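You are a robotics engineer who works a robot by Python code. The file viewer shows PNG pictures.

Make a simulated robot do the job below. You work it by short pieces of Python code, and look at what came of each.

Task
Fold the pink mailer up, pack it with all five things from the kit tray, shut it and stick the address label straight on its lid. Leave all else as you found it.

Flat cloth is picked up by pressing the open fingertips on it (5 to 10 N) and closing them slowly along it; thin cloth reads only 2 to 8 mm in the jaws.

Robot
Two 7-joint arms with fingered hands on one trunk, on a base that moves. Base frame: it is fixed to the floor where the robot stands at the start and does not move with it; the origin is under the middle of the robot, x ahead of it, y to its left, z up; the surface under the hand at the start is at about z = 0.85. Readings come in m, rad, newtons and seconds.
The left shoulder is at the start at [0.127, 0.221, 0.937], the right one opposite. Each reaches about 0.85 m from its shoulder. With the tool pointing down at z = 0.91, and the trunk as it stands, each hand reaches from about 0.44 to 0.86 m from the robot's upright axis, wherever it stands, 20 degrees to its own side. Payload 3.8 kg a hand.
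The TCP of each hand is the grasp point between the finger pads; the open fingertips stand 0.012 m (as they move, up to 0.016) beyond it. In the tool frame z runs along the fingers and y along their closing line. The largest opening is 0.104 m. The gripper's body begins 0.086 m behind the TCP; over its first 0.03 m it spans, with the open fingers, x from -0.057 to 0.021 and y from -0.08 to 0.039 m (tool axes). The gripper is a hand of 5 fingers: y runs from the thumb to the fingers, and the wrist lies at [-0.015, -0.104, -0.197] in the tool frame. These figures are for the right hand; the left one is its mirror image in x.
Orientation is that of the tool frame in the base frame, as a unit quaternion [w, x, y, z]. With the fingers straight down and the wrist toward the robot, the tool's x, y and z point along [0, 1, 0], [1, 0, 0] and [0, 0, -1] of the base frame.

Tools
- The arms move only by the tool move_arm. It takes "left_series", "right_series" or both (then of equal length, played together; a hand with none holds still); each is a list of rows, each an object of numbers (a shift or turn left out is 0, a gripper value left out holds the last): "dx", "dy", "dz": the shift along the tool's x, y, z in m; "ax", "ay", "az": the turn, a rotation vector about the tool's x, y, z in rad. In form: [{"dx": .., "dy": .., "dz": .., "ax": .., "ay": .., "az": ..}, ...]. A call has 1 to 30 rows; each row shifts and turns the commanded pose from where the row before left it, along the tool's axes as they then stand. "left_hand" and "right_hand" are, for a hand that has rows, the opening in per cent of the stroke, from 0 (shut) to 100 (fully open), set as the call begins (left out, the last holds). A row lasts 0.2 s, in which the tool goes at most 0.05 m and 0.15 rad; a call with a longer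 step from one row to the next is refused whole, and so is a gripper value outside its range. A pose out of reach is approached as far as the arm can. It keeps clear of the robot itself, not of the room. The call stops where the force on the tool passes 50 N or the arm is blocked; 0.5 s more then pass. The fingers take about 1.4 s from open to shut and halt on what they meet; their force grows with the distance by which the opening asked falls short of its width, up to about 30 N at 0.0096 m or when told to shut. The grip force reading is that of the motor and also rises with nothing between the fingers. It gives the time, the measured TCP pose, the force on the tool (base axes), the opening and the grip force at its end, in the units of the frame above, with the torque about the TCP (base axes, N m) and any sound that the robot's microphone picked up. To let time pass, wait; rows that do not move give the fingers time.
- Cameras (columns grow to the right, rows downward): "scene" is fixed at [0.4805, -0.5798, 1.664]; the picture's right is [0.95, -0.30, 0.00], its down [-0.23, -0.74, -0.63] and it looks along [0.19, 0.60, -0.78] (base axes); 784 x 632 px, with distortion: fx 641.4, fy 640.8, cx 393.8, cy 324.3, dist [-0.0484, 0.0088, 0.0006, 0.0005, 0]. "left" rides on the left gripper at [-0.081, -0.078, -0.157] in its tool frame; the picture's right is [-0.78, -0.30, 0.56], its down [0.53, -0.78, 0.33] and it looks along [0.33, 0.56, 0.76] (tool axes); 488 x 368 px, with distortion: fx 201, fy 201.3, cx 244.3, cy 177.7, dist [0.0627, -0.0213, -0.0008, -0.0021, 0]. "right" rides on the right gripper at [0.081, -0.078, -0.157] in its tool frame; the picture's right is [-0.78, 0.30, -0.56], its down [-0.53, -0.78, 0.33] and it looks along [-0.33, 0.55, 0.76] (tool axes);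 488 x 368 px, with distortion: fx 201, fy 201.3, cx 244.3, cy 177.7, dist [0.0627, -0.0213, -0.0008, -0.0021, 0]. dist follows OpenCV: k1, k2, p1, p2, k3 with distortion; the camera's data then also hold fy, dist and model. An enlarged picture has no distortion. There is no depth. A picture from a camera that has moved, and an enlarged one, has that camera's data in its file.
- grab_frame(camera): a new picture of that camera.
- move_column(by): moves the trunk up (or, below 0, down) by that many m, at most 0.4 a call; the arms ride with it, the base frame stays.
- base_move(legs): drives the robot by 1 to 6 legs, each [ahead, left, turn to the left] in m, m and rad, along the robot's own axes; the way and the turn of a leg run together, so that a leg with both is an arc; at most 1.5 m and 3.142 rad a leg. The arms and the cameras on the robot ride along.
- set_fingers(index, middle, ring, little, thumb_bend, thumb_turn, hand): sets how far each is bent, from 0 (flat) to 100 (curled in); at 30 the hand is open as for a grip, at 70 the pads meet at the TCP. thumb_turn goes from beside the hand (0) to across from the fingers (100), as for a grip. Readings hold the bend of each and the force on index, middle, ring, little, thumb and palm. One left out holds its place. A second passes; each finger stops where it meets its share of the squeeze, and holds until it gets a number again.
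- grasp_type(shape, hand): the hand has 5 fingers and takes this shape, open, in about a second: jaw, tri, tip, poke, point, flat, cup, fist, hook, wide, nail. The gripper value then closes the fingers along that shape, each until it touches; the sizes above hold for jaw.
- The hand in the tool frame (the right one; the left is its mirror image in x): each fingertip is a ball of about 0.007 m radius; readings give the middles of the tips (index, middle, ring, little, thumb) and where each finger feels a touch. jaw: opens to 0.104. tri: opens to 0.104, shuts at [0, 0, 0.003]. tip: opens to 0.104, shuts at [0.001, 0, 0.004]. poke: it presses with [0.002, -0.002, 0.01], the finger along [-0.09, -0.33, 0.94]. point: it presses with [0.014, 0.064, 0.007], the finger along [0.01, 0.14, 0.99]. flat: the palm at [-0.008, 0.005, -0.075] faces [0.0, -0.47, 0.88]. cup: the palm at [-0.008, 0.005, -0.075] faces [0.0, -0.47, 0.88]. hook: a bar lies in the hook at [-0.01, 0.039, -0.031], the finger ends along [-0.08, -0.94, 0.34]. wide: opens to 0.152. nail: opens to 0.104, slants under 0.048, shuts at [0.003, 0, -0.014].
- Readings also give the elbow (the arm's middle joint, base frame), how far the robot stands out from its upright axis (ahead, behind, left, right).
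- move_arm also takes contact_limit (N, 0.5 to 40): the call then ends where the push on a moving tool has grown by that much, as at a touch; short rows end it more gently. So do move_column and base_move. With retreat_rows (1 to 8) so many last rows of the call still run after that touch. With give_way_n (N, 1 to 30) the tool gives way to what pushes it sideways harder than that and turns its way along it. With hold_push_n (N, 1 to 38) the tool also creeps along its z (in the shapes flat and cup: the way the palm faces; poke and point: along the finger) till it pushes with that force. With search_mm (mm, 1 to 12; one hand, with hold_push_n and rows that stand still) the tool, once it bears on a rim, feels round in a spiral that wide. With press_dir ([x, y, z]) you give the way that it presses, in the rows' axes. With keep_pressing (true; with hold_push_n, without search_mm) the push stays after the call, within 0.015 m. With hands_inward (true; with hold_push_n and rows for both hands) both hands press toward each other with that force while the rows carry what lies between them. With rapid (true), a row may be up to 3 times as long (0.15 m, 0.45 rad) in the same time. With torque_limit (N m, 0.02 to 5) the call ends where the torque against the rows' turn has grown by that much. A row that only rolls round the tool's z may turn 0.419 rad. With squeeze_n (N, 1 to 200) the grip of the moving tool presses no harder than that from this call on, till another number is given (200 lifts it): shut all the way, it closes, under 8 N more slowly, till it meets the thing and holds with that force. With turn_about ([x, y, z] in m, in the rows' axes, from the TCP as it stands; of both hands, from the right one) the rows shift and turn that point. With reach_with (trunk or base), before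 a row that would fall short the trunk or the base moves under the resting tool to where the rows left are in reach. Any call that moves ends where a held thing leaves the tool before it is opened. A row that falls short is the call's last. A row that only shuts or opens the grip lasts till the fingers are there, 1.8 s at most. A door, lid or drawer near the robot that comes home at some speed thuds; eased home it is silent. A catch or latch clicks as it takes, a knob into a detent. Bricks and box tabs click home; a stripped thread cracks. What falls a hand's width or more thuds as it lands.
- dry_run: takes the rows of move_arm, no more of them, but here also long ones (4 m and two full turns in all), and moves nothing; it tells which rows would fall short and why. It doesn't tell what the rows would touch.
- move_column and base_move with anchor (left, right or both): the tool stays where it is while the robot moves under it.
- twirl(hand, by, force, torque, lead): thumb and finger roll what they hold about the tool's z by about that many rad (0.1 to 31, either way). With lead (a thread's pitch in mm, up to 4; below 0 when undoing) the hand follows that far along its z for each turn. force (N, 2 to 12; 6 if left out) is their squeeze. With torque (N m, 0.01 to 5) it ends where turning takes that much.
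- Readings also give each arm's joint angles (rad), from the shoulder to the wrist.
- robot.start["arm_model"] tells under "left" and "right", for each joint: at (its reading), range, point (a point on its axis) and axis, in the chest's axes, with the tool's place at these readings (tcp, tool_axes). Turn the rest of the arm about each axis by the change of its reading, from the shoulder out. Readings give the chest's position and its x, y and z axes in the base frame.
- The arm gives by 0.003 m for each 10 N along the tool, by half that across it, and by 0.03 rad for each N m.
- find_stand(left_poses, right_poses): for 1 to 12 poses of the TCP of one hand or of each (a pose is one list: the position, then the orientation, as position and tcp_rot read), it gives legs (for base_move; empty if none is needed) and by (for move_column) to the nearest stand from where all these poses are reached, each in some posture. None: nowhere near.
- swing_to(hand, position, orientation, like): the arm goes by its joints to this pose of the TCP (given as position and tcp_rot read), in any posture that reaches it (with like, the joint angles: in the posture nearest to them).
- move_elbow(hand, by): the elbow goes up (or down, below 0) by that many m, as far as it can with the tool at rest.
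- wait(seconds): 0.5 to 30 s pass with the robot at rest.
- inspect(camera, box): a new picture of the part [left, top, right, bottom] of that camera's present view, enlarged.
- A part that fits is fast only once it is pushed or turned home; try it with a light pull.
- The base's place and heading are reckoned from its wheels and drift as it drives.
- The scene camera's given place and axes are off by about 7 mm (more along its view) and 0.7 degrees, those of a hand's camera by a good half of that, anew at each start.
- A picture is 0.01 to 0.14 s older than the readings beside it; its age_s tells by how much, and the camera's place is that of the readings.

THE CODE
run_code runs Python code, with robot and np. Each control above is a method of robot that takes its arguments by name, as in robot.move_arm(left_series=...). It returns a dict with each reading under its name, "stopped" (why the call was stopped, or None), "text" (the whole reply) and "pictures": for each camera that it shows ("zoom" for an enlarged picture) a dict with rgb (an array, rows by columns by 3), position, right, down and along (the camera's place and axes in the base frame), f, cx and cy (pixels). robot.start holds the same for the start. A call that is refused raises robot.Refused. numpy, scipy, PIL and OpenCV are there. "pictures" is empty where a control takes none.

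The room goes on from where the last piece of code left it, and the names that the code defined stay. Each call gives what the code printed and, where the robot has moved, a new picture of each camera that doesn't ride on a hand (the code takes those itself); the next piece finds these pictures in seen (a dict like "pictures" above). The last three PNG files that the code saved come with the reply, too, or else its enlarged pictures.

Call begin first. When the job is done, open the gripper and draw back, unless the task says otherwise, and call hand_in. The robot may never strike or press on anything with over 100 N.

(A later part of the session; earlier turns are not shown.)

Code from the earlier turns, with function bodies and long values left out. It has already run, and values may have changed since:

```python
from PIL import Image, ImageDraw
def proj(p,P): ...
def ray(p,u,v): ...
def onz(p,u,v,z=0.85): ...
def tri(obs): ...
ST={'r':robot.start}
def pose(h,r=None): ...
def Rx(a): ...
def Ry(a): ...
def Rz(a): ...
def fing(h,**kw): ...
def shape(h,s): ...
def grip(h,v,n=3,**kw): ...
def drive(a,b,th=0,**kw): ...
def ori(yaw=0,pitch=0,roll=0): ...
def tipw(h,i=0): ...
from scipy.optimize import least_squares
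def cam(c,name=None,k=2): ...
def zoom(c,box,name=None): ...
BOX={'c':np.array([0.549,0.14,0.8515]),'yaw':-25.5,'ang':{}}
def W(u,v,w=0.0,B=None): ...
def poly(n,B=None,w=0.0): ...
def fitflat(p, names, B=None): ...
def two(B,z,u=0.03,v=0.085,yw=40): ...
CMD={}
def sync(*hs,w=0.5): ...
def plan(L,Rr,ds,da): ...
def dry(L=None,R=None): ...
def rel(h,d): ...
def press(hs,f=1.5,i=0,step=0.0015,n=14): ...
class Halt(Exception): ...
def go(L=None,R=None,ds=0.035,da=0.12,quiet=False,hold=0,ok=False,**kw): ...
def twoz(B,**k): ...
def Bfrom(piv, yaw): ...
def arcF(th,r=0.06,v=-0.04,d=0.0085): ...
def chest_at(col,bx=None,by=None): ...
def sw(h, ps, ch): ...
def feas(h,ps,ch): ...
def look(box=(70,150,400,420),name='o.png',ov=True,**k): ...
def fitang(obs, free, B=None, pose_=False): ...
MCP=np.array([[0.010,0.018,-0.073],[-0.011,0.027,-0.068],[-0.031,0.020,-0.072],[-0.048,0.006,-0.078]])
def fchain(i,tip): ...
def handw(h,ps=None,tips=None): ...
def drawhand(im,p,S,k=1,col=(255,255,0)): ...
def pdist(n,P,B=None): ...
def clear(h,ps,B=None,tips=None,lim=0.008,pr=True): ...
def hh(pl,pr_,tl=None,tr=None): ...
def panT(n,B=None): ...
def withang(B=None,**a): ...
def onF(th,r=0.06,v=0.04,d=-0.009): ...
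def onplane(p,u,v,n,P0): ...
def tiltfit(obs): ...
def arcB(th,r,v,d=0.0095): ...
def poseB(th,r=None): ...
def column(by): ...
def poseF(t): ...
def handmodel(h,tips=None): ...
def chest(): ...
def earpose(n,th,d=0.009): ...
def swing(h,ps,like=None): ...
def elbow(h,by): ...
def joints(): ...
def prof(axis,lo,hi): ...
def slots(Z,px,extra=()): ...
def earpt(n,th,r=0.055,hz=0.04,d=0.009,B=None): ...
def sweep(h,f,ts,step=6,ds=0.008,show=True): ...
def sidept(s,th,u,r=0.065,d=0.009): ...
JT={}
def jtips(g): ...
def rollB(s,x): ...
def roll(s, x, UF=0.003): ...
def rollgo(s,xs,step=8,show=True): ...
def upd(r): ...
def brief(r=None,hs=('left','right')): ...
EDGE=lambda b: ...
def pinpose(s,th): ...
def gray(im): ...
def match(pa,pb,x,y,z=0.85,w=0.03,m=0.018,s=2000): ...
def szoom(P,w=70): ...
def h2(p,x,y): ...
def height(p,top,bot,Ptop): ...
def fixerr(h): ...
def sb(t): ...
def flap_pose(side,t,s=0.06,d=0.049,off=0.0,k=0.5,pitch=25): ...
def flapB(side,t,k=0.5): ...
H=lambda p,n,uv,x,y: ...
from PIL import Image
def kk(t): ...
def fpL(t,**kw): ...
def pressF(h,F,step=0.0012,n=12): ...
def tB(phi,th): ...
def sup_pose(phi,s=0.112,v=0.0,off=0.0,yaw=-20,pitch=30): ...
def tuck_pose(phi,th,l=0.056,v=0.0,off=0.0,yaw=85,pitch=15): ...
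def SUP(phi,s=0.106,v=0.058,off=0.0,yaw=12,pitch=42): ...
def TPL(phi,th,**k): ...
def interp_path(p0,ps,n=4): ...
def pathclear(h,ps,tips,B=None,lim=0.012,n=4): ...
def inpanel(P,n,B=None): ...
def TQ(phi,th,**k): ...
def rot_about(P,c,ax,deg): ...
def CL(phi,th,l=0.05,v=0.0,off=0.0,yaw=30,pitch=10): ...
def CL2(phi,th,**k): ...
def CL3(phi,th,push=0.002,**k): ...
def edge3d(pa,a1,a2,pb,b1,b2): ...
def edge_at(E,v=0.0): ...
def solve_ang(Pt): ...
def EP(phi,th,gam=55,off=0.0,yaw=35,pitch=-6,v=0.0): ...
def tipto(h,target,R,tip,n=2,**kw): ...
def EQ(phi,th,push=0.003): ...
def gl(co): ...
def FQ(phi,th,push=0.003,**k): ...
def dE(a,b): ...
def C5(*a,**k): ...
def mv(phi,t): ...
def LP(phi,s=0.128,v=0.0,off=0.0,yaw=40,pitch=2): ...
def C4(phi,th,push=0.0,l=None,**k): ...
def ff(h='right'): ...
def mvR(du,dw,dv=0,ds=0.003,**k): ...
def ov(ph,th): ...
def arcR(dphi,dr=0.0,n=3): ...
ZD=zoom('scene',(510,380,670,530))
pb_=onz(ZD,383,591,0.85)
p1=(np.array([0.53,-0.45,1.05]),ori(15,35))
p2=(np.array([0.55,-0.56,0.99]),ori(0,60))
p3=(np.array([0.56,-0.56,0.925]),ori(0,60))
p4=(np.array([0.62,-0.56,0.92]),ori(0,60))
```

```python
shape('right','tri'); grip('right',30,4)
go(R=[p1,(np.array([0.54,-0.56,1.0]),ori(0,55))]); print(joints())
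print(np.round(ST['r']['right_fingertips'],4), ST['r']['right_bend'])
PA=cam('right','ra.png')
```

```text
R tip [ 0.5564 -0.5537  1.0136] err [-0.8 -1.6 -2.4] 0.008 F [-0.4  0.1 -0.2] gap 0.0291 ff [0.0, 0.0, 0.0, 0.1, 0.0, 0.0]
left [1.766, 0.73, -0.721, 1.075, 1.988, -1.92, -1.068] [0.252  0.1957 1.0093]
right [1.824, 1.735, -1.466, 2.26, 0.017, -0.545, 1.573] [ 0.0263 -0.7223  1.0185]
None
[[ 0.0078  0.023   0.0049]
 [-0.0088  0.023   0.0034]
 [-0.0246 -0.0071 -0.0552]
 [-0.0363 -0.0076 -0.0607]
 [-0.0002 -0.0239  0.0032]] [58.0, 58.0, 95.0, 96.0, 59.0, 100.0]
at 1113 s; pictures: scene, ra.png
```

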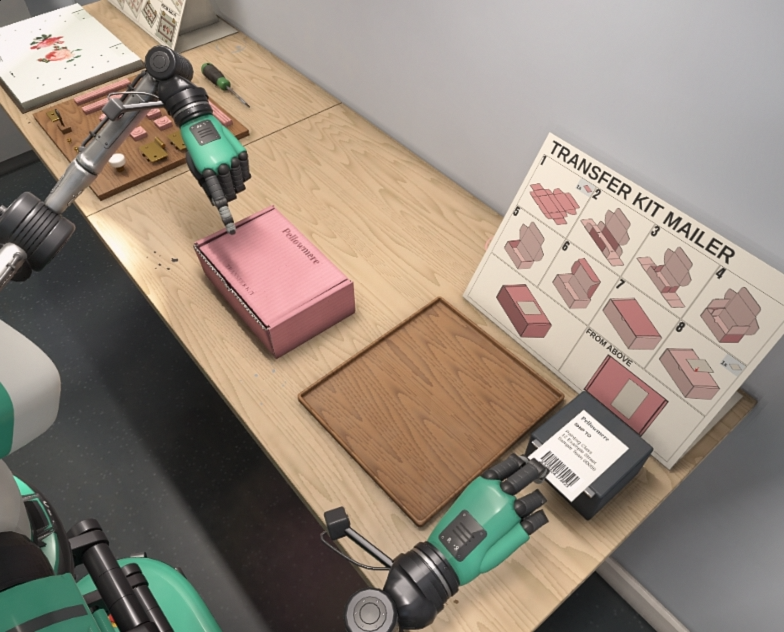

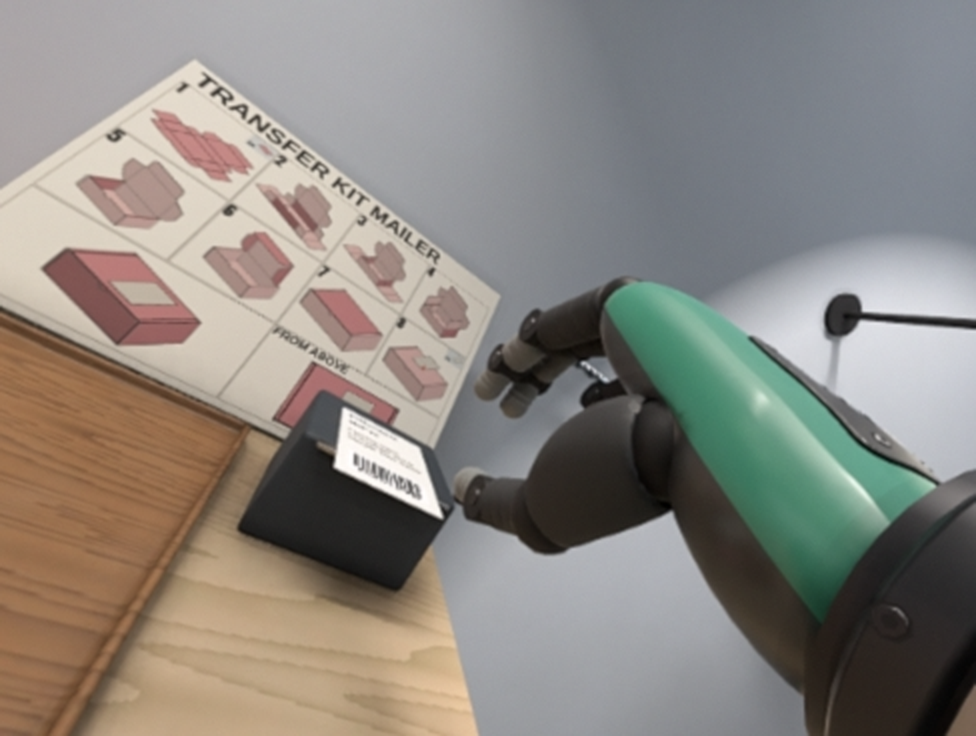

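```python
ZA=zoom('right',(140,180,240,275),'ra.png')
go(R=(np.array([0.64,-0.57,1.05]),ori(5,25)))
PB=cam('right',False)
c=proj(PB,np.array([0.665,-0.56,0.92]))[0]; print(c)
ZB=zoom('right',(c[0]-70,c[1]-55,c[0]+70,c[1]+55),'rb.png')
```

```text
R tip [ 0.6646 -0.5607  1.056 ] err [ 2.5 -0.5  0.8] 0.006 F [-0.1 -0.8  0.9] gap 0.0291 ff [0.0, 0.0, 0.1, 0.0, 0.1, 0.0]
[177.0093 255.1534]
at 1115 s; pictures: scene, ra.png, rb.png
```

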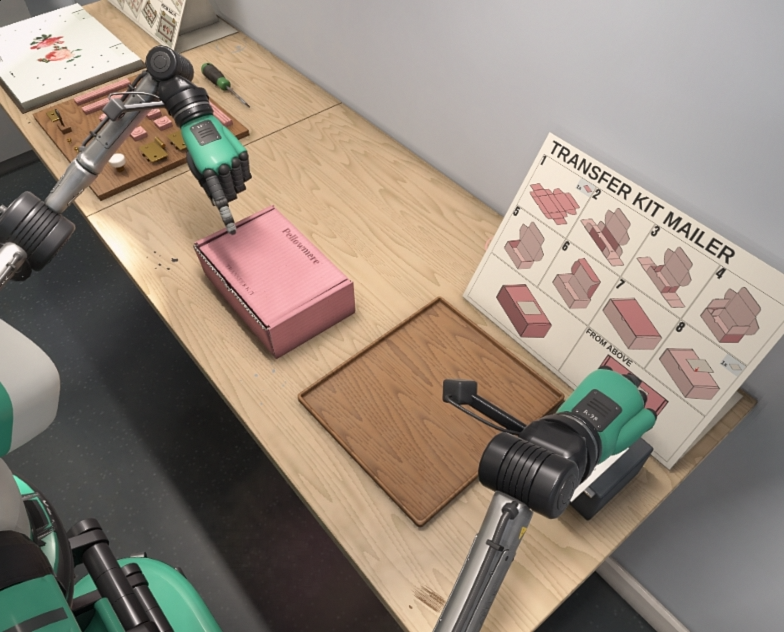

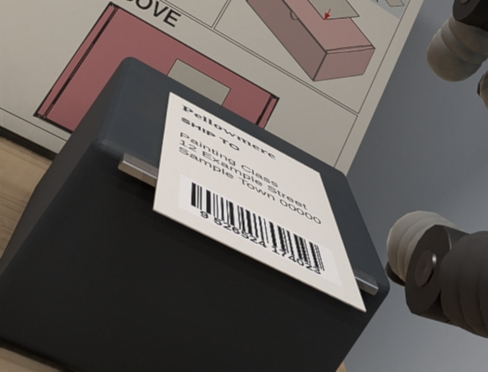

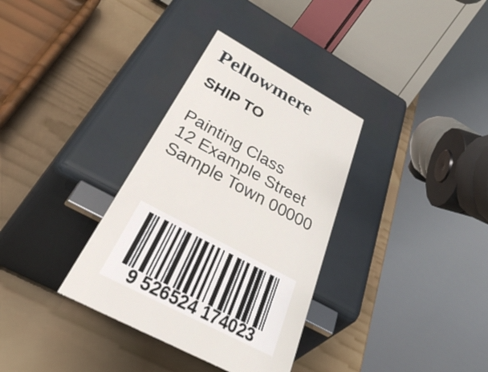

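```python
ZB2=zoom('right',(c[0]-80,c[1]-55,c[0]+80,c[1]+75),'rb.png')
obs={'FL':[(ZA,153.5,209.5),(ZB,57.5,292.5)],'BL':[(ZA,169,92.5),(ZB,217.5,30)],'BR':[(ZA,318,160),(ZB,363,119)],'barL':[(ZA,118,167),(ZB,65,203)],'barR':[(ZA,377,291),(ZB,333,334)]}
sc={'FL':(120,330),'BL':(362,126),'BR':(553,288),'barL':(145,262),'barR':(397,493)}
for k,o in obs.items():
    X,e=tri(o); X2,e2=tri(o+[(ZD,*sc[k])]); print(k,X.round(4),np.round(e,4),X2.round(4),np.round(e2,4))
X,e=tri([(ZA,366,310),(ZD,313,511)]);print('FR',X.round(4),e)
```

```text
FL [ 0.6045 -0.523   0.9265] [0.0004 0.0004] [ 0.6054 -0.5233  0.9259] [0.0003 0.0008 0.0006]
BL [ 0.719  -0.5212  0.9258] [0.0004 0.0004] [ 0.72   -0.5215  0.9253] [0.0004 0.0007 0.0004]
BR [ 0.7139 -0.5928  0.9328] [0.0008 0.0008] [ 0.7188 -0.5958  0.9296] [0.0027 0.0015 0.0024]
barL [ 0.6289 -0.5107  0.9233] [0.0004 0.0004] [ 0.6301 -0.511   0.9226] [0.0003 0.0009 0.0007]
barR [ 0.631  -0.6108  0.9243] [0.0002 0.0002] [ 0.6316 -0.6111  0.9239] [0.0003 0.0004 0.0003]
FR [ 0.6072 -0.5997  0.9263] [4.095724995533556e-05, 4.0957249955342626e-05]
at 1115 s; pictures: rb.png
```

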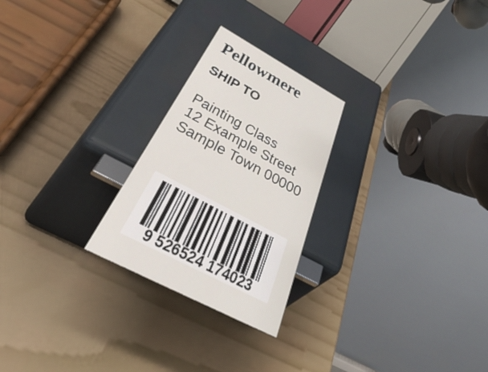

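```python
go(R=(np.array([0.54,-0.56,1.0]),ori(0,58)),quiet=True)
def tp():
    r=ST['r']; t=np.array(r['right_fingertips']); d=(t[0]+t[1])/2-t[4]
    print('bend',r['right_bend'],'ff',r['right_finger forces'],'idx',t[0],'mid',t[1],'th',t[4],'| line',round(float(np.degrees(np.arctan2(-d[2],d[1]))),1),'deg, d',round(float(np.hypot(d[1],d[2])),4))
grip('right',0,8,squeeze_n=6); tp(); zoom('right',(200,160,320,290),'a0.png')
fing('right',thumb_bend=50); tp()
for b in (72,75,78,81):
    fing('right',index=b,middle=b); tp()
fing('right',index=77,middle=77); tp()
for b in (56,60,63):
    fing('right',thumb_bend=b); tp()
zoom('right',(200,160,320,290),'a1.png')
```

```text
bend [71.0, 71.0, 100.0, 100.0, 70.0, 100.0] ff [0.0, 0.1, 0.0, 0.1, 0.0, 0.0] idx [0.0088 0.0031 0.0031] mid [-0.0084  0.0024  0.0032] th [-0.0003 -0.0052  0.0019] | line -8.9 deg, d 0.008
bend [72.0, 72.0, 100.0, 100.0, 69.0, 100.0] ff [0.1, 0.0, 0.0, 0.1, 0.0, 0.0] idx [ 0.0081 -0.0012  0.002 ] mid [-0.0091  0.0002  0.002 ] th [-0.0011 -0.0199  0.0037] | line 5.0 deg, d 0.0195
bend [72.0, 72.0, 100.0, 100.0, 52.0, 100.0] ff [0.1, 0.0, 0.0, 0.1, 0.1, 0.0] idx [0.0061 0.0036 0.0016] mid [-0.0092  0.0032  0.001 ] th [-0.004  -0.0361  0.0046] | line 4.8 deg, d 0.0396
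bend [74.0, 74.0, 100.0, 100.0, 52.0, 100.0] ff [0.0, 0.1, 0.0, 0.1, 0.1, 0.0] idx [ 0.0066 -0.002  -0.0012] mid [-0.0089 -0.0021 -0.0035] th [-0.0034 -0.0367  0.0036] | line 9.7 deg, d 0.0352
bend [75.0, 77.0, 100.0, 100.0, 52.0, 100.0] ff [0.0, 0.1, 0.1, 0.0, 0.0, 0.0] idx [ 0.0061 -0.005  -0.0043] mid [-0.0103 -0.0055 -0.0084] th [-0.0043 -0.0352  0.0042] | line 19.4 deg, d 0.0318
bend [77.0, 79.0, 100.0, 100.0, 52.0, 100.0] ff [0.1, 0.0, 0.1, 0.0, 0.1, 0.1] idx [ 0.0058 -0.0077 -0.0068] mid [-0.0102 -0.0102 -0.0145] th [-0.005  -0.0366  0.004 ] | line 27.9 deg, d 0.0313
bend [77.0, 77.0, 100.0, 100.0, 52.0, 100.0] ff [0.0, 0.0, 0.0, 0.0, 0.0, 0.1] idx [ 0.0054 -0.0074 -0.0078] mid [-0.0094 -0.0058 -0.0103] th [-0.005  -0.0366  0.004 ] | line 23.5 deg, d 0.0327
bend [77.0, 77.0, 100.0, 100.0, 57.0, 100.0] ff [0.1, 0.1, 0.0, 0.0, 0.1, 0.0] idx [ 0.0054 -0.0074 -0.0078] mid [-0.0102 -0.006  -0.0095] th [-0.0033 -0.0276  0.0035] | line 30.2 deg, d 0.0242
bend [77.0, 77.0, 100.0, 100.0, 66.0, 100.0] ff [0.0, 0.0, 0.0, 0.0, 0.0, 0.0] idx [ 0.0054 -0.0074 -0.0078] mid [-0.0102 -0.006  -0.0095] th [-0.0017 -0.0234  0.0043] | line 37.8 deg, d 0.0211
bend [77.0, 77.0, 100.0, 100.0, 63.0, 100.0] ff [0.0, 0.0, 0.1, 0.0, 0.0, 0.1] idx [ 0.0046 -0.0063 -0.0066] mid [-0.0102 -0.006  -0.0095] th [-0.0009 -0.0177  0.0029] | line 43.5 deg, d 0.0159
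at 1128 s; pictures: scene, a0.png, a1.png
```

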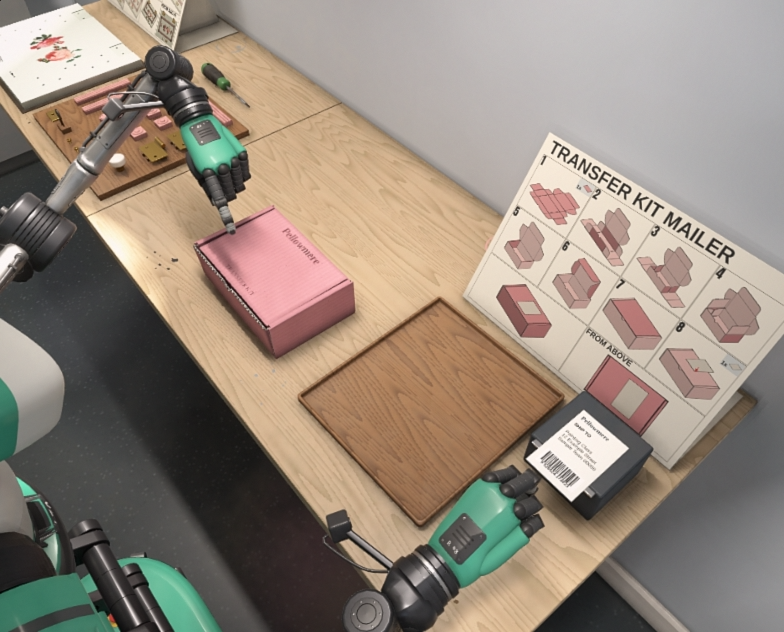

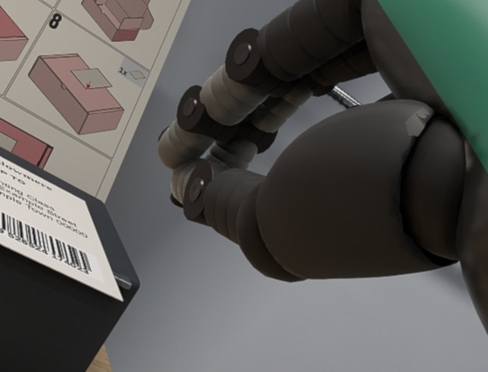

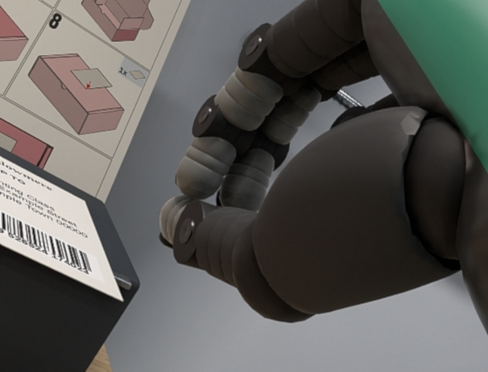

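```python
ZT=zoom('right',(200,160,320,290))
Pt,Rt=pose('right')
def onx(p,u,v,x):
    d=Rt.T@ray(p,u,v); o=Rt.T@(np.array(p['position'])-Pt); return o+d*(x-o[0])/d[0]
for n,q,x in [('tipc',(178,213),-0.001),('IPdisc',(188,222),0.007),('IPlow',(185,263),0.003),('prox low',(232,285),0.004),('mcp low',(285,322),0.007),('meta low',(350,305),0.012),('meta low2',(440,275),0.015),('idx tip',(197,182),0.0046),('idx DIP',(207,112),0.013)]:
    X=onx(ZT,*q,x); print(n,X.round(4),'height at 30deg',round(X[1]*np.cos(np.radians(30))-X[2]*0.5,4),' at 40',round(X[1]*np.cos(np.radians(40))-X[2]*np.sin(np.radians(40)),4))
tpx=np.array(ST['r']['right_fingertips'])
print(proj(ZT,tpx@Rt.T+Pt))
S,N=handw('right')
im=Image.fromarray(ZT['rgb']).resize((976,744),Image.LANCZOS); d=ImageDraw.Draw(im)
for s,n in zip(S,N):
    if n.startswith('th'):
        uv=proj(ZT,s[:3])[0]*2; dist=(s[:3]-ZT['position'])@ZT['along']; r=s[3]/dist*ZT['f']*2
        d.ellipse([uv[0]-r,uv[1]-r,uv[0]+r,uv[1]+r],outline=(0,255,0))
im.save('a1.png')
```

```text
tipc [-0.001  -0.0144  0.0072] height at 30deg -0.0161  at 40 -0.0156
IPdisc [ 0.007  -0.0238 -0.0153] height at 30deg -0.013  at 40 -0.0084
IPlow [ 0.003  -0.0333 -0.0134] height at 30deg -0.0221  at 40 -0.0169
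prox low [ 0.004  -0.0402 -0.0383] height at 30deg -0.0157  at 40 -0.0062
mcp low [ 0.007  -0.049  -0.0621] height at 30deg -0.0114  at 40 0.0024
meta low [ 0.012  -0.0479 -0.0823] height at 30deg -0.0003  at 40 0.0162
meta low2 [ 0.015  -0.0452 -0.1004] height at 30deg 0.011  at 40 0.0299
idx tip [ 0.0046 -0.0095 -0.0087] height at 30deg -0.0038  at 40 -0.0017
idx DIP [ 0.013   0.0076 -0.0167] height at 30deg 0.0149  at 40 0.0165
[[196.2111 173.5573]
 [239.7972 193.6177]
 [430.3792 181.8991]
 [483.9903 200.0219]
 [181.8103 221.1379]]
at 1128 s; pictures: a1.png
```

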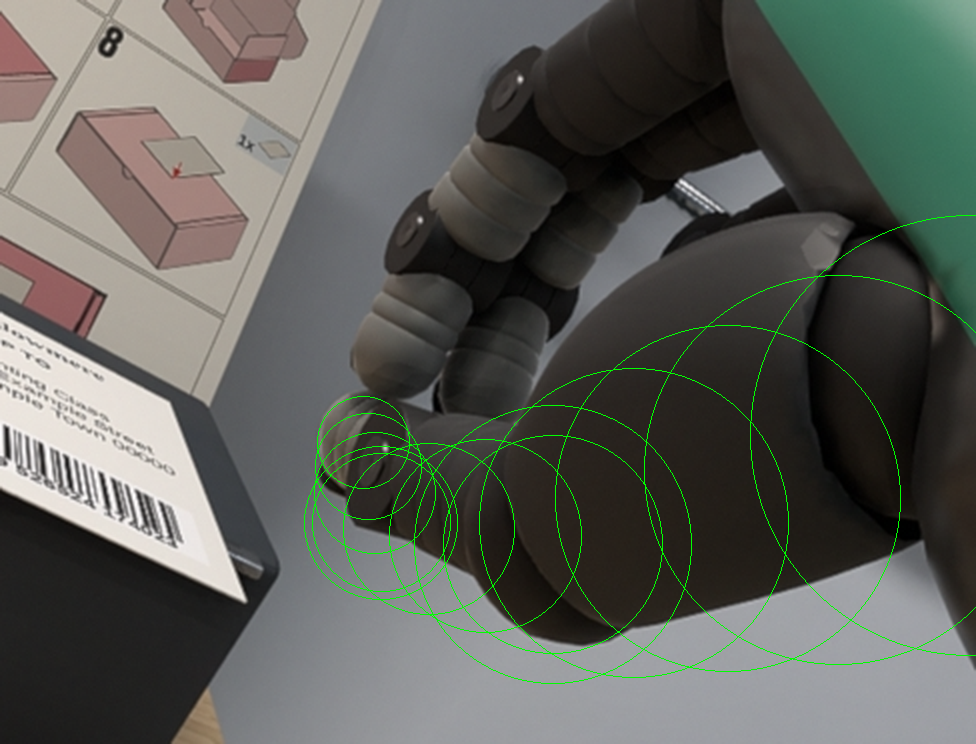

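```python
fing('right',thumb_bend=50,index=72,middle=72)
fing('right',index=77,middle=76); tp()
RK=ori(1.0,65)
def rel_tips(R=None):
    R=RK if R is None else R
    return (np.array(ST['r']['right_fingertips'])@R.T).round(4)
print(rel_tips())
t=rel_tips(); fz=min(t[0,2],t[1,2])-0.007
PK=np.array([0.0,0.0,0.926-fz]); th_shut=RK@np.array([-0.001,-0.017,0.003])
PK[0]=0.606+0.0135-th_shut[0]; PK[1]=-0.5613-th_shut[1]
print(PK,th_shut)
pre=PK+np.array([-0.04,0,0.005])
dry(None,[(pre+np.array([0,0,0.03]),RK),(pre,RK),(PK,RK)])
go(R=[(pre+np.array([-0.01,0,0.03]),RK),(pre,RK)],ds=0.02); print(joints())
Z2=zoom('right',(160,140,320,270),'a1.png')
zoom('scene',(480,400,640,540),'a0.png')
```

```text
bend [77.0, 76.0, 100.0, 100.0, 54.0, 100.0] ff [0.0, 0.0, 0.1, 0.0, 0.0, 0.0] idx [ 0.0045 -0.0084 -0.0079] mid [-0.01   -0.0036 -0.0067] th [-0.0034 -0.0371  0.0034] | line 19.0 deg, d 0.0329
[[-0.0108  0.0043 -0.0043]
 [-0.0074 -0.0101 -0.0004]
 [-0.0612 -0.0259  0.0233]
 [-0.066  -0.0383  0.0261]
 [-0.0125 -0.0036 -0.0351]]
[ 0.6239 -0.5602  0.9373] [-0.0044 -0.0011 -0.0167]
every row is in reach
right fingertips at the last pose, as now bent (base frame): [[0.776, -0.289, 0.933], [0.784, -0.302, 0.936], [0.74, -0.336, 0.96], [0.741, -0.349, 0.963], [0.778, -0.298, 0.902]]
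R tip [ 0.5729 -0.5564  0.9377] err [-0.2 -0.5 -0.3] 0.004 F [ 0.1 -0.6 -0.1] gap 0.0172 ff [0.0, 0.0, 0.0, 0.0, 0.0, 0.0]
left [1.777, 0.73, -0.719, 1.075, 1.988, -1.925, -1.061] [0.2562 0.1961 1.0061]
right [1.709, 1.571, -1.625, 2.084, -0.763, -0.667, 2.213] [ 0.0721 -0.7223  1.0006]
None
at 1132 s; pictures: scene, a1.png, a0.png
```

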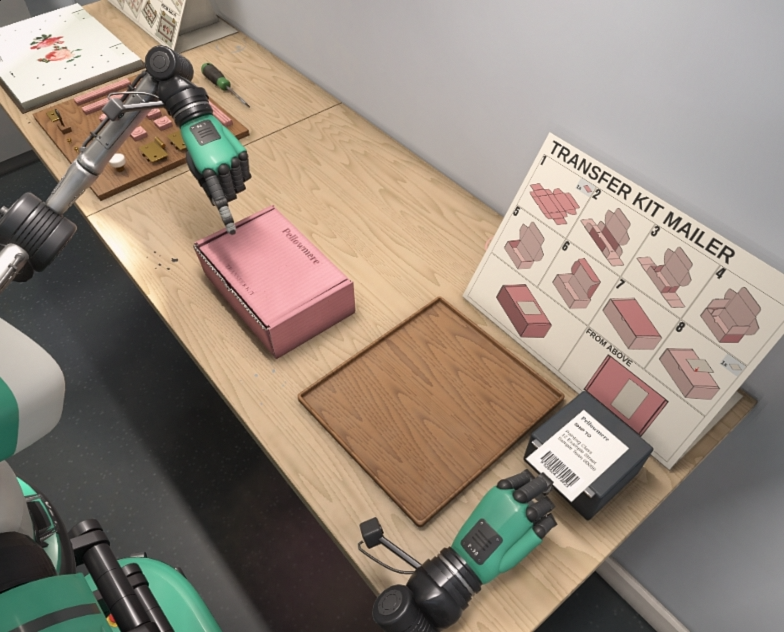

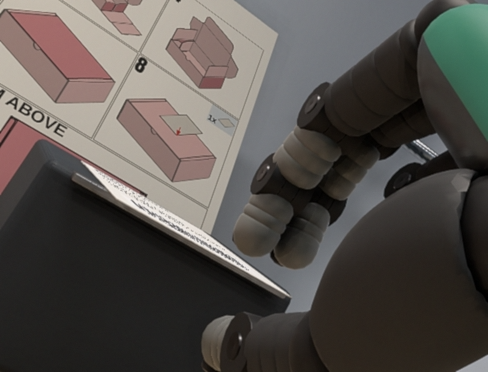

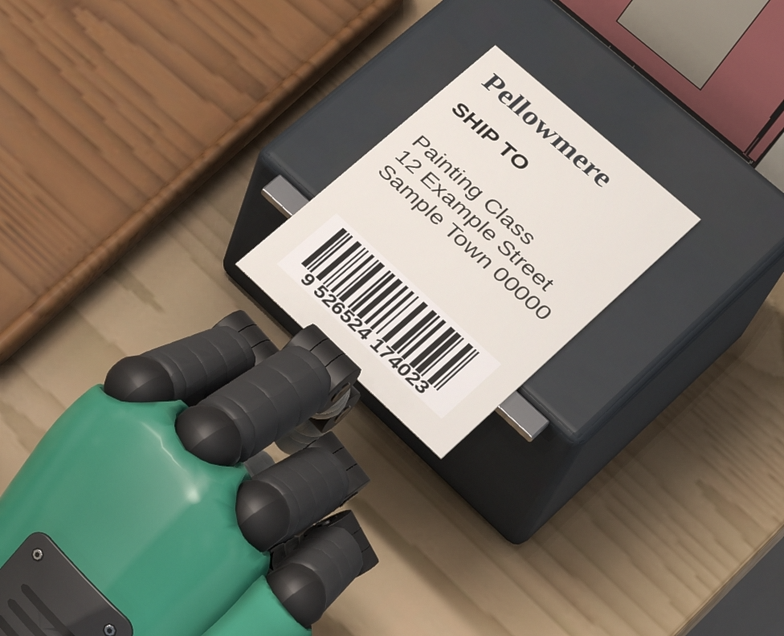

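```python
ZE=zoom('right',(175,180,265,255),'a1.png')
for n,q,X in [('FR',(291,297),(0.607,-0.5995)),('BL',(80,160),(0.7195,-0.5213))]:
    d=ray(Z2,*q); o=Z2['position']; s=((np.array(X)-o[:2])@d[:2])/(d[:2]@d[:2]); print(n,(o+s*d).round(4))
fing('right',index=70,middle=70); 
fing('right',index=75,middle=76); tp(); print(rel_tips()[[0,1,4]])
```

```text
FR [ 0.607  -0.5995  0.9258]
BL [ 0.7195 -0.5211  0.9258]
bend [75.0, 76.0, 100.0, 100.0, 53.0, 100.0] ff [0.1, 0.1, 0.0, 0.0, 0.0, 0.1] idx [ 0.0046 -0.0047 -0.0042] mid [-0.0098 -0.0046 -0.0068] th [-0.0034 -0.0371  0.0034] | line 15.3 deg, d 0.0336
[[-0.0059  0.0045 -0.0025]
 [-0.0079 -0.0099 -0.0013]
 [-0.0125 -0.0036 -0.0351]]
at 1134 s; pictures: scene, a1.png
```

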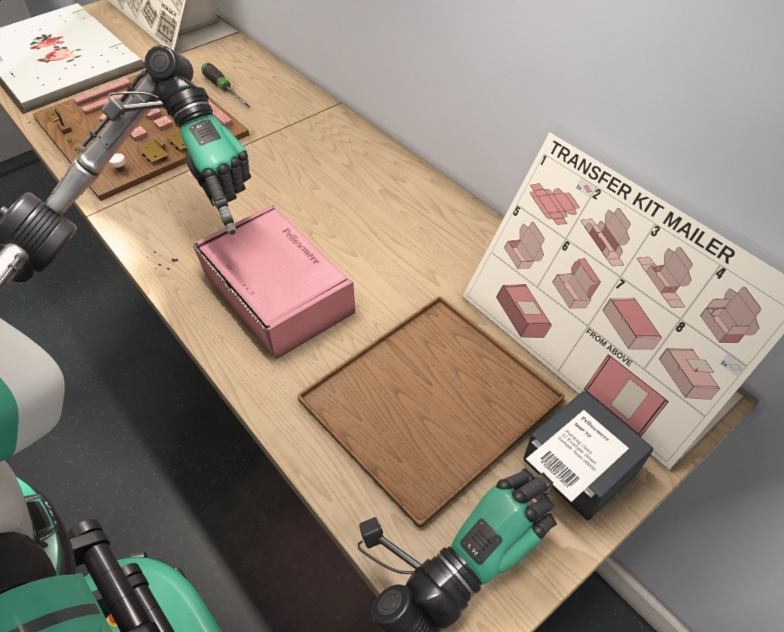

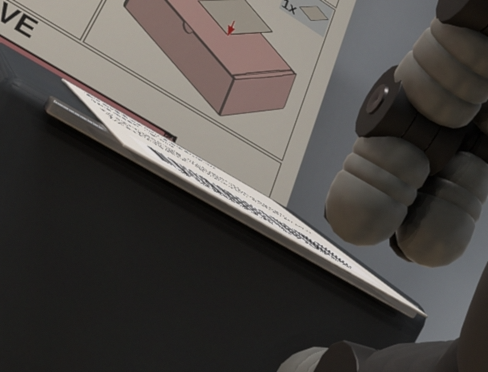

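```python
PK=np.array([0.6239,-0.5596,0.9362])
go(R=[(PK+np.array([-0.02,0,0.004]),RK),(PK+np.array([0,0,0.004]),RK)],ds=0.008,quiet=True,hold=2)
print([tipw('right',i).round(4) for i in (0,1,4)],ff())
go(R=(PK,RK),ds=0.002,quiet=True,hold=2)
print([tipw('right',i).round(4) for i in (0,1,4)],ff())
zoom('right',(185,170,295,270),'a1.png')
zoom('scene',(500,400,640,530),'a0.png')
```

```text
[array([ 0.6199, -0.555 ,  0.9381]), array([ 0.6167, -0.57  ,  0.9393]), array([ 0.6121, -0.5636,  0.9053])] (array([0. , 0. , 0. , 0.1, 0. , 0. ]), array([ 0.1, -0.3, -0. ]))
[array([ 0.62  , -0.5552,  0.9342]), array([ 0.6169, -0.5702,  0.9353]), array([ 0.6123, -0.5638,  0.9014])] (array([0. , 0.1, 0.1, 0. , 0.1, 0. ]), array([-0. , -0.5,  0.4]))
at 1137 s; pictures: scene, a1.png, a0.png
```

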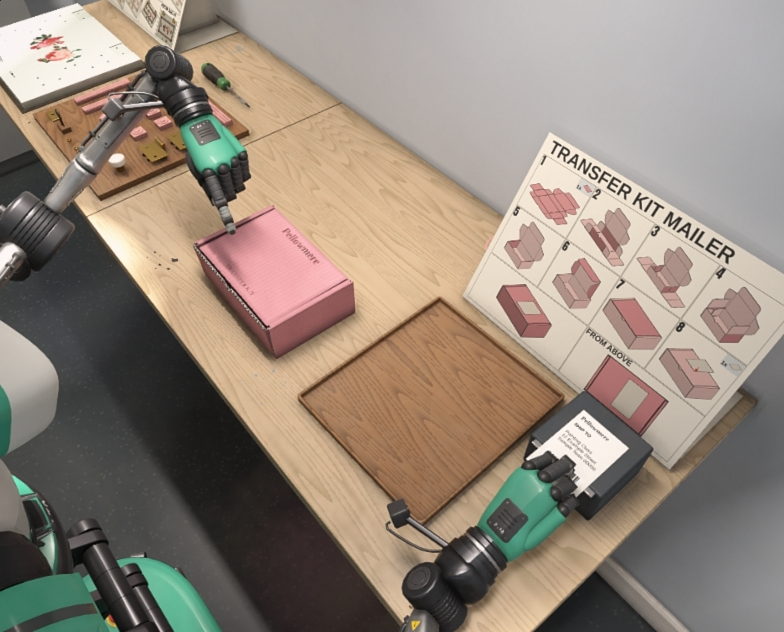

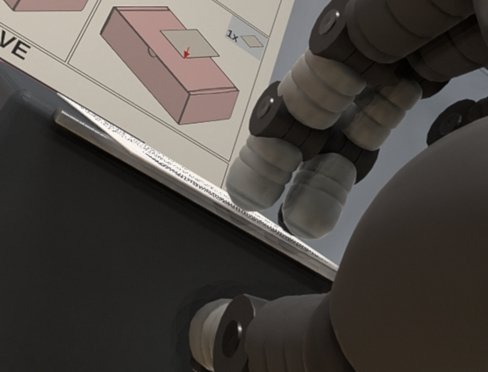

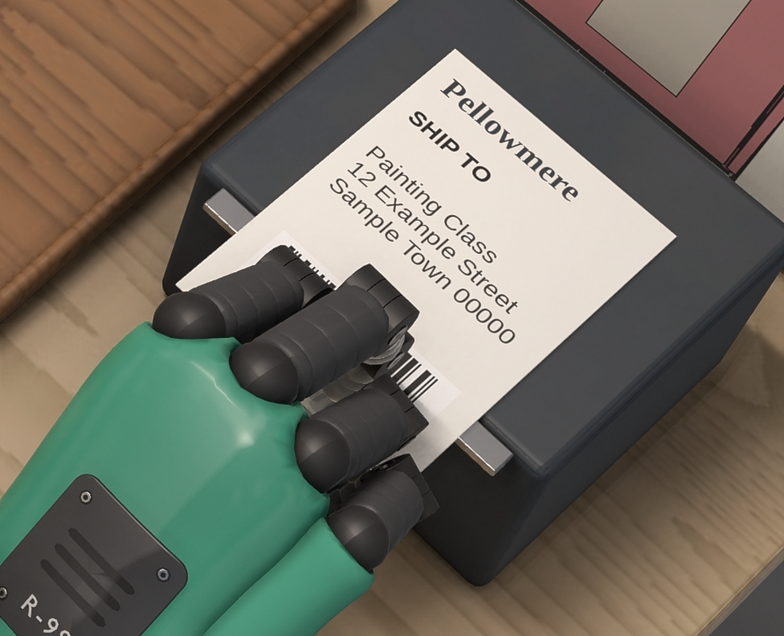

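```python
go(R=(PK+np.array([-0.0015,0,-0.0008]),RK),ds=0.002,quiet=True,hold=2)
print([tipw('right',i).round(4) for i in (0,1,4)],ff())
for b in (58,62,65):
    fing('right',thumb_bend=b); tp(); print([tipw('right',i).round(4) for i in (0,1,4)],ff()[1])
zoom('right',(185,170,295,270),'a1.png')
zoom('scene',(500,400,640,530),'a0.png')
```

```text
[array([ 0.6196, -0.5556,  0.9325]), array([ 0.6164, -0.5705,  0.9336]), array([ 0.6117, -0.5641,  0.8997])] (array([0.1, 0. , 0. , 0. , 0. , 0. ]), array([-0.3, -0. , -0.3]))
bend [75.0, 76.0, 100.0, 100.0, 58.0, 100.0] ff [0.1, 0.0, 0.0, 0.1, 0.0, 0.0] idx [ 0.0049 -0.004  -0.0034] mid [-0.01   -0.0045 -0.007 ] th [-0.0022 -0.027   0.0035] | line 20.9 deg, d 0.0244
[array([ 0.6196, -0.5556,  0.9326]), array([ 0.6164, -0.5705,  0.9337]), array([ 0.6162, -0.5628,  0.9089])] [-0.1  0.2  0.3]
bend [75.0, 76.0, 100.0, 100.0, 63.0, 100.0] ff [0.0, 0.0, 0.0, 0.1, 0.2, 0.1] idx [ 0.0049 -0.004  -0.0034] mid [-0.01   -0.0045 -0.007 ] th [-0.0009 -0.0188  0.0047] | line 34.2 deg, d 0.0176
[array([ 0.6196, -0.5556,  0.9326]), array([ 0.6164, -0.5705,  0.9337]), array([ 0.6208, -0.5614,  0.9158])] [-0.1 -0.2 -0.1]
bend [75.0, 76.0, 100.0, 100.0, 67.0, 100.0] ff [1.4, 0.8, 0.0, 0.1, 2.2, 0.0] idx [ 0.0053 -0.0039 -0.0039] mid [-0.0098 -0.0043 -0.0076] th [ 0.0002 -0.0158  0.0035] | line 38.3 deg, d 0.0149
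[array([ 0.6192, -0.5551,  0.933 ]), array([ 0.616 , -0.5702,  0.9342]), array([ 0.621 , -0.5602,  0.9191])] [ 0.  -0.2  0.1]
at 1141 s; pictures: scene, a1.png, a0.png
```

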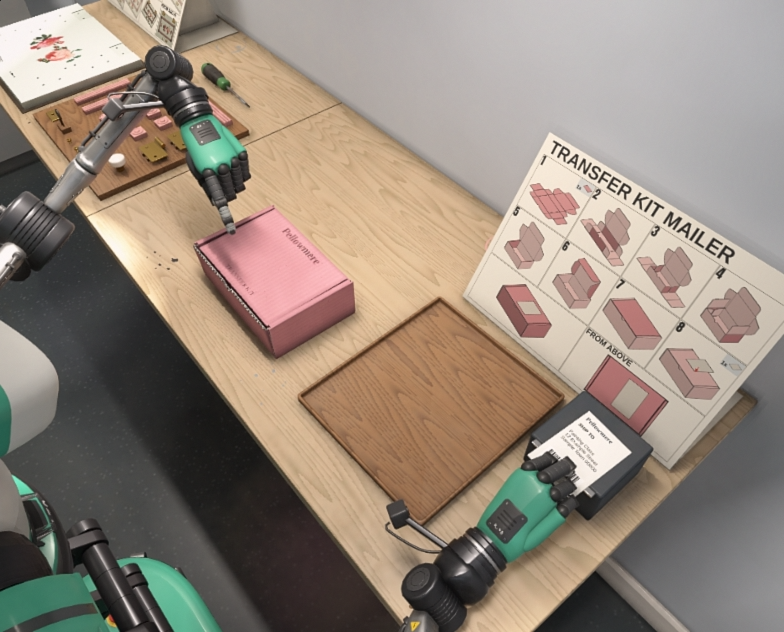

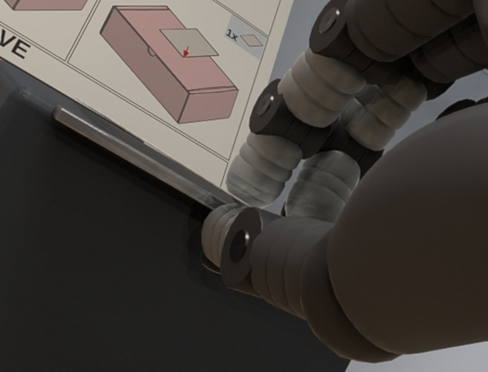

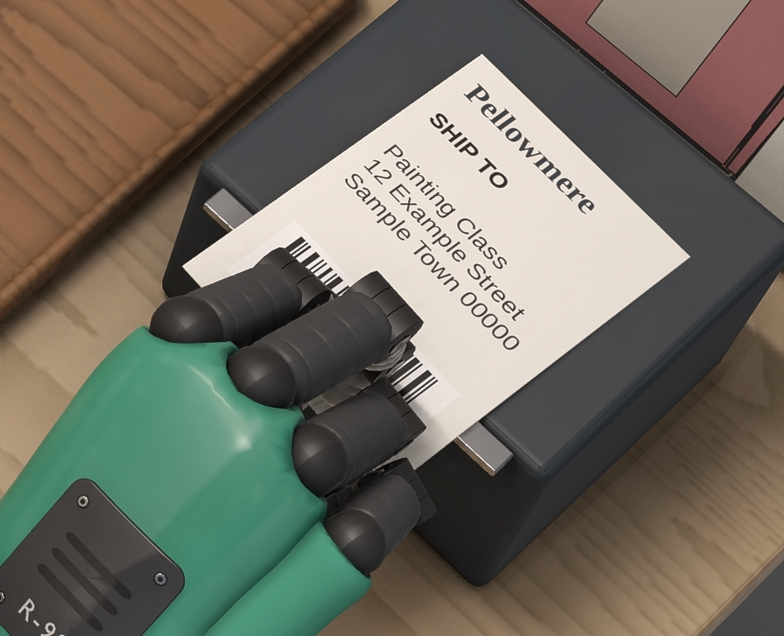

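```python
fing('right',thumb_bend=67); tp()
P,R=CMD['right'][:2]
go(R=(P+np.array([-0.003,0,0.012]),R),ds=0.003,quiet=True,hold=2); tp(); print(ff())
zoom('right',(150,150,295,280),'a1.png')
zoom('scene',(500,390,640,530),'a0.png')
```

```text
bend [75.0, 75.0, 100.0, 100.0, 67.0, 100.0] ff [1.8, 3.9, 0.0, 0.1, 5.2, 0.1] idx [ 0.0053 -0.0039 -0.0039] mid [-0.0092 -0.0034 -0.0061] th [ 0.0014 -0.015   0.0034] | line 36.5 deg, d 0.0141
bend [75.0, 75.0, 100.0, 100.0, 66.0, 100.0] ff [2.8, 2.9, 0.1, 0.0, 5.7, 0.0] idx [ 0.0053 -0.0029 -0.0039] mid [-0.0092 -0.0034 -0.0061] th [ 0.0006 -0.0143  0.0028] | line 35.0 deg, d 0.0136
(array([2.8, 2.9, 0.1, 0. , 5.7, 0. ]), array([-0.1, -0.4, -0.1]))
at 1144 s; pictures: scene, a1.png, a0.png
```

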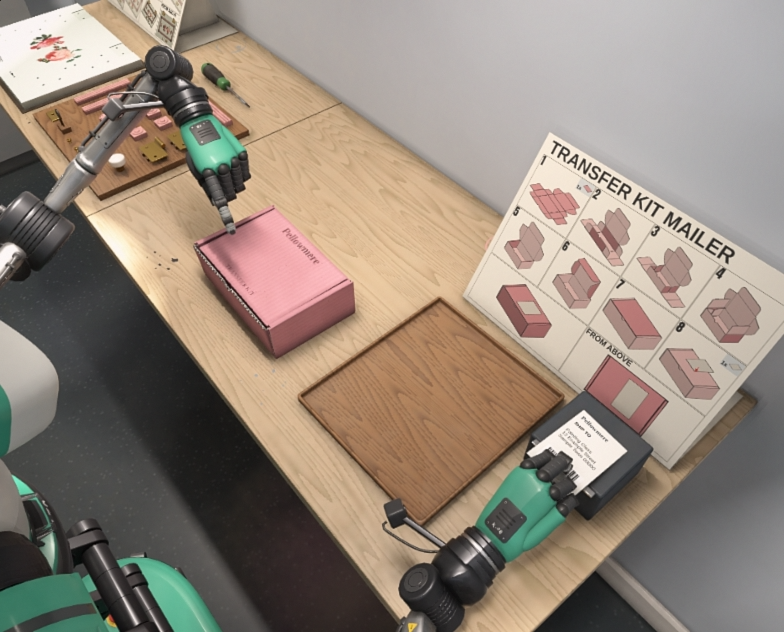

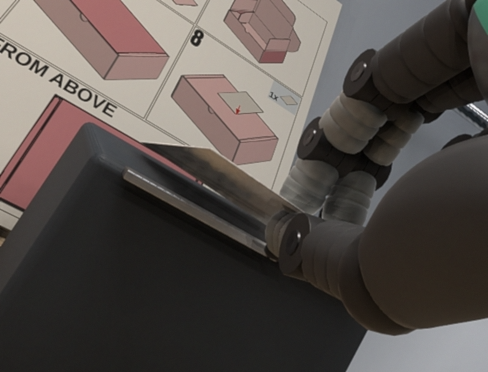

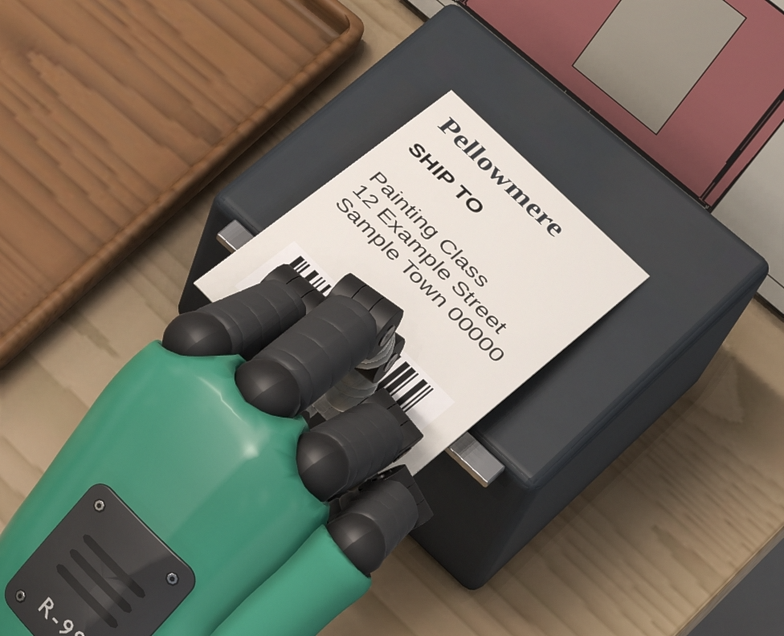

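```python
P,R=CMD['right'][:2]
go(R=(P+np.array([-0.005,0,0.035]),R),ds=0.005,quiet=True,hold=2); tp(); print(ff())
ZR=zoom('right',(140,140,295,280),'a1.png')
ZS=zoom('scene',(500,380,640,520),'a0.png')
```

```text
bend [75.0, 75.0, 100.0, 100.0, 66.0, 100.0] ff [2.9, 2.6, 0.0, 0.0, 5.5, 0.0] idx [ 0.0053 -0.0029 -0.0039] mid [-0.0092 -0.0034 -0.0061] th [ 0.0006 -0.0143  0.0028] | line 35.0 deg, d 0.0136
(array([2.9, 2.6, 0. , 0. , 5.5, 0. ]), array([-0.1,  0.3, -0.3]))
at 1146 s; pictures: scene, a1.png, a0.png
```

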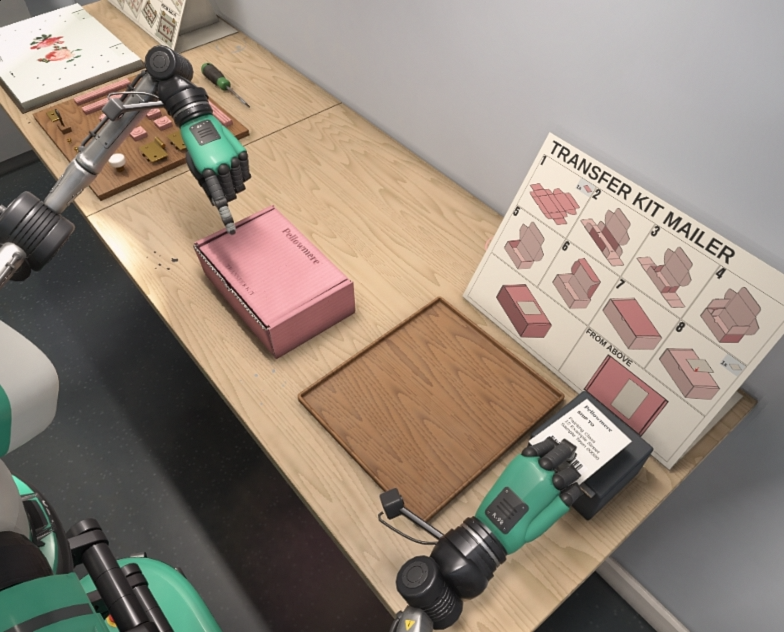

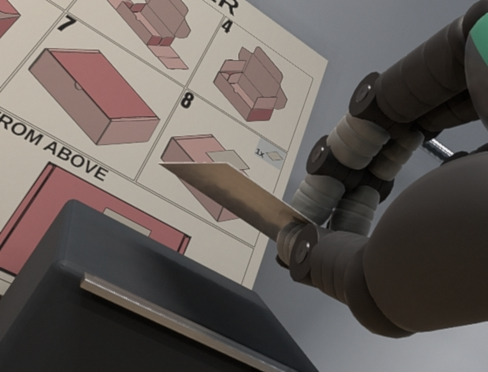

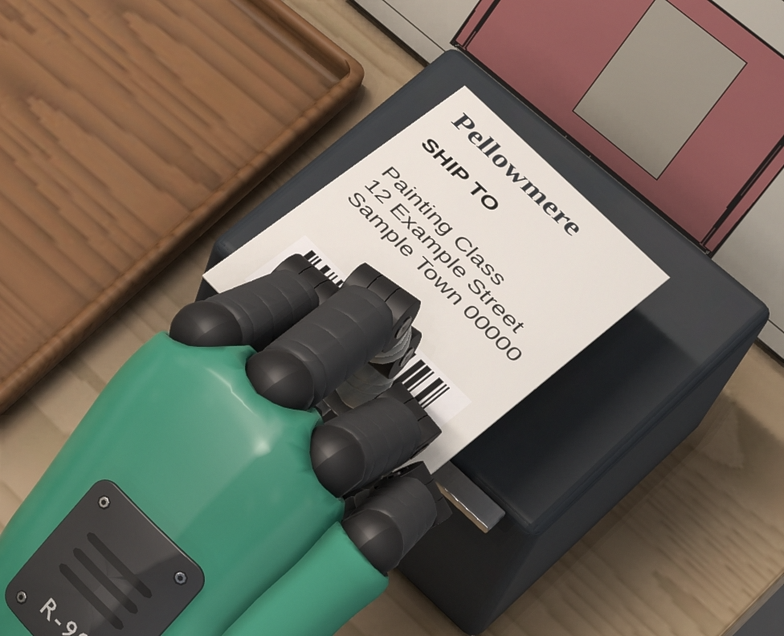

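```python
LL,LW=0.1143,0.0762
LC={'FL':(-LL/2,LW/2),'FR':(-LL/2,-LW/2),'BL':(LL/2,LW/2),'BR':(LL/2,-LW/2)}
def labR(x): return Rz(x[3])@Ry(x[4])@Rx(x[5])     # pitch>0: far end down
def labP(x,k): 
    q=LC[k] if isinstance(k,str) else k
    return x[:3]+labR(x)@np.array([q[0],q[1],0])
def fitlab(obs,x0):
    f=lambda x: np.concatenate([(proj(p,labP(x,k))[0]-np.array(uv))/p['f']*np.linalg.norm(x[:3]-p['position'])*1000 for p,k,uv in obs])
    s=least_squares(f,x0,x_scale=[1e-3]*3+[0.5]*3); print('label',s.x[:3].round(4),'yaw,pitch,roll',s.x[3:].round(2),'res mm',s.fun.round(1)); return s.x
xl=fitlab([(ZS,'FL',(203,276)),(ZS,'BL',(465,86)),(ZS,'BR',(669,278)),(ZR,'FL',(161,162)),(ZR,'BL',(231,163))],np.array([0.655,-0.565,0.97,-3,1,1.]))
print(proj(ZR,np.array([labP(xl,k) for k in LC])))
Pt,Rt=pose('right'); LH=(Rt.T@(xl[:3]-Pt),Rt.T@labR(xl)); print(LH)
def handfor(c,R):  # hand pose for a label pose
    Rh=R@LH[1].T; return (c-Rh@LH[0],Rh)
tgt=handfor(W(0.002,0,0.075+0.010),Rz(BOX['yaw'])@Ry(9)); print(tgt)
ch=chest()
for db in (0,0.1,0.2):
    print(db,sw('right',[tgt],(ch[0]+np.array([0,db,0]),ch[1])))
up=(Pt+np.array([-0.06,0.03,0.05]),Rt)
for db in (0,0.1,0.2):
    o=np.array([0,-db,0]); print('---',db); dry(None,[up,(tgt[0]+o+np.array([0,0,0.06]),tgt[1]),(tgt[0]+o,tgt[1]),(tgt[0]+o+np.array([-0.05,0,0.003]),tgt[1])])
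```

```text
label [ 0.6391 -0.5591  0.9859] yaw,pitch,roll [-14.17  -5.49 -15.4 ] res mm [-14.9  -2.3  10.7   3.6   4.2  -0.1   4.1   3.1  -9.7  -6.1]
[[171.599  169.8984]
 [433.3628 241.0962]
 [206.082  147.3716]
 [356.1275 189.1089]]
(array([0.0001, 0.0139, 0.0222]), array([[-0.2607,  0.9247,  0.2773],
       [ 0.4933, -0.1193,  0.8617],
       [ 0.8299,  0.3614, -0.425 ]]))
(array([ 0.516 , -0.0224,  0.9379]), array([[-0.1957,  0.6195,  0.7602],
       [ 0.9288, -0.1317,  0.3464],
       [ 0.3147,  0.7739, -0.5496]]))
0 [0.4375]
0.1 [0.3654]
0.2 [0.3093]
--- 0
every row is in reach
right fingertips at the last pose, as now bent (base frame): [[0.435, 0.153, 0.942], [0.441, 0.14, 0.938], [0.413, 0.091, 0.965], [0.417, 0.079, 0.964], [0.434, 0.152, 0.928]]
--- 0.1
every row is in reach
right fingertips at the last pose, as now bent (base frame): [[0.472, 0.06, 0.942], [0.479, 0.047, 0.938], [0.451, -0.002, 0.965], [0.454, -0.014, 0.964], [0.471, 0.06, 0.928]]
--- 0.2
every row is in reach
right fingertips at the last pose, as now bent (base frame): [[0.509, -0.033, 0.942], [0.516, -0.046, 0.938], [0.488, -0.094, 0.965], [0.491, -0.107, 0.964], [0.508, -0.033, 0.928]]
at 1146 s; pictures: scene
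```

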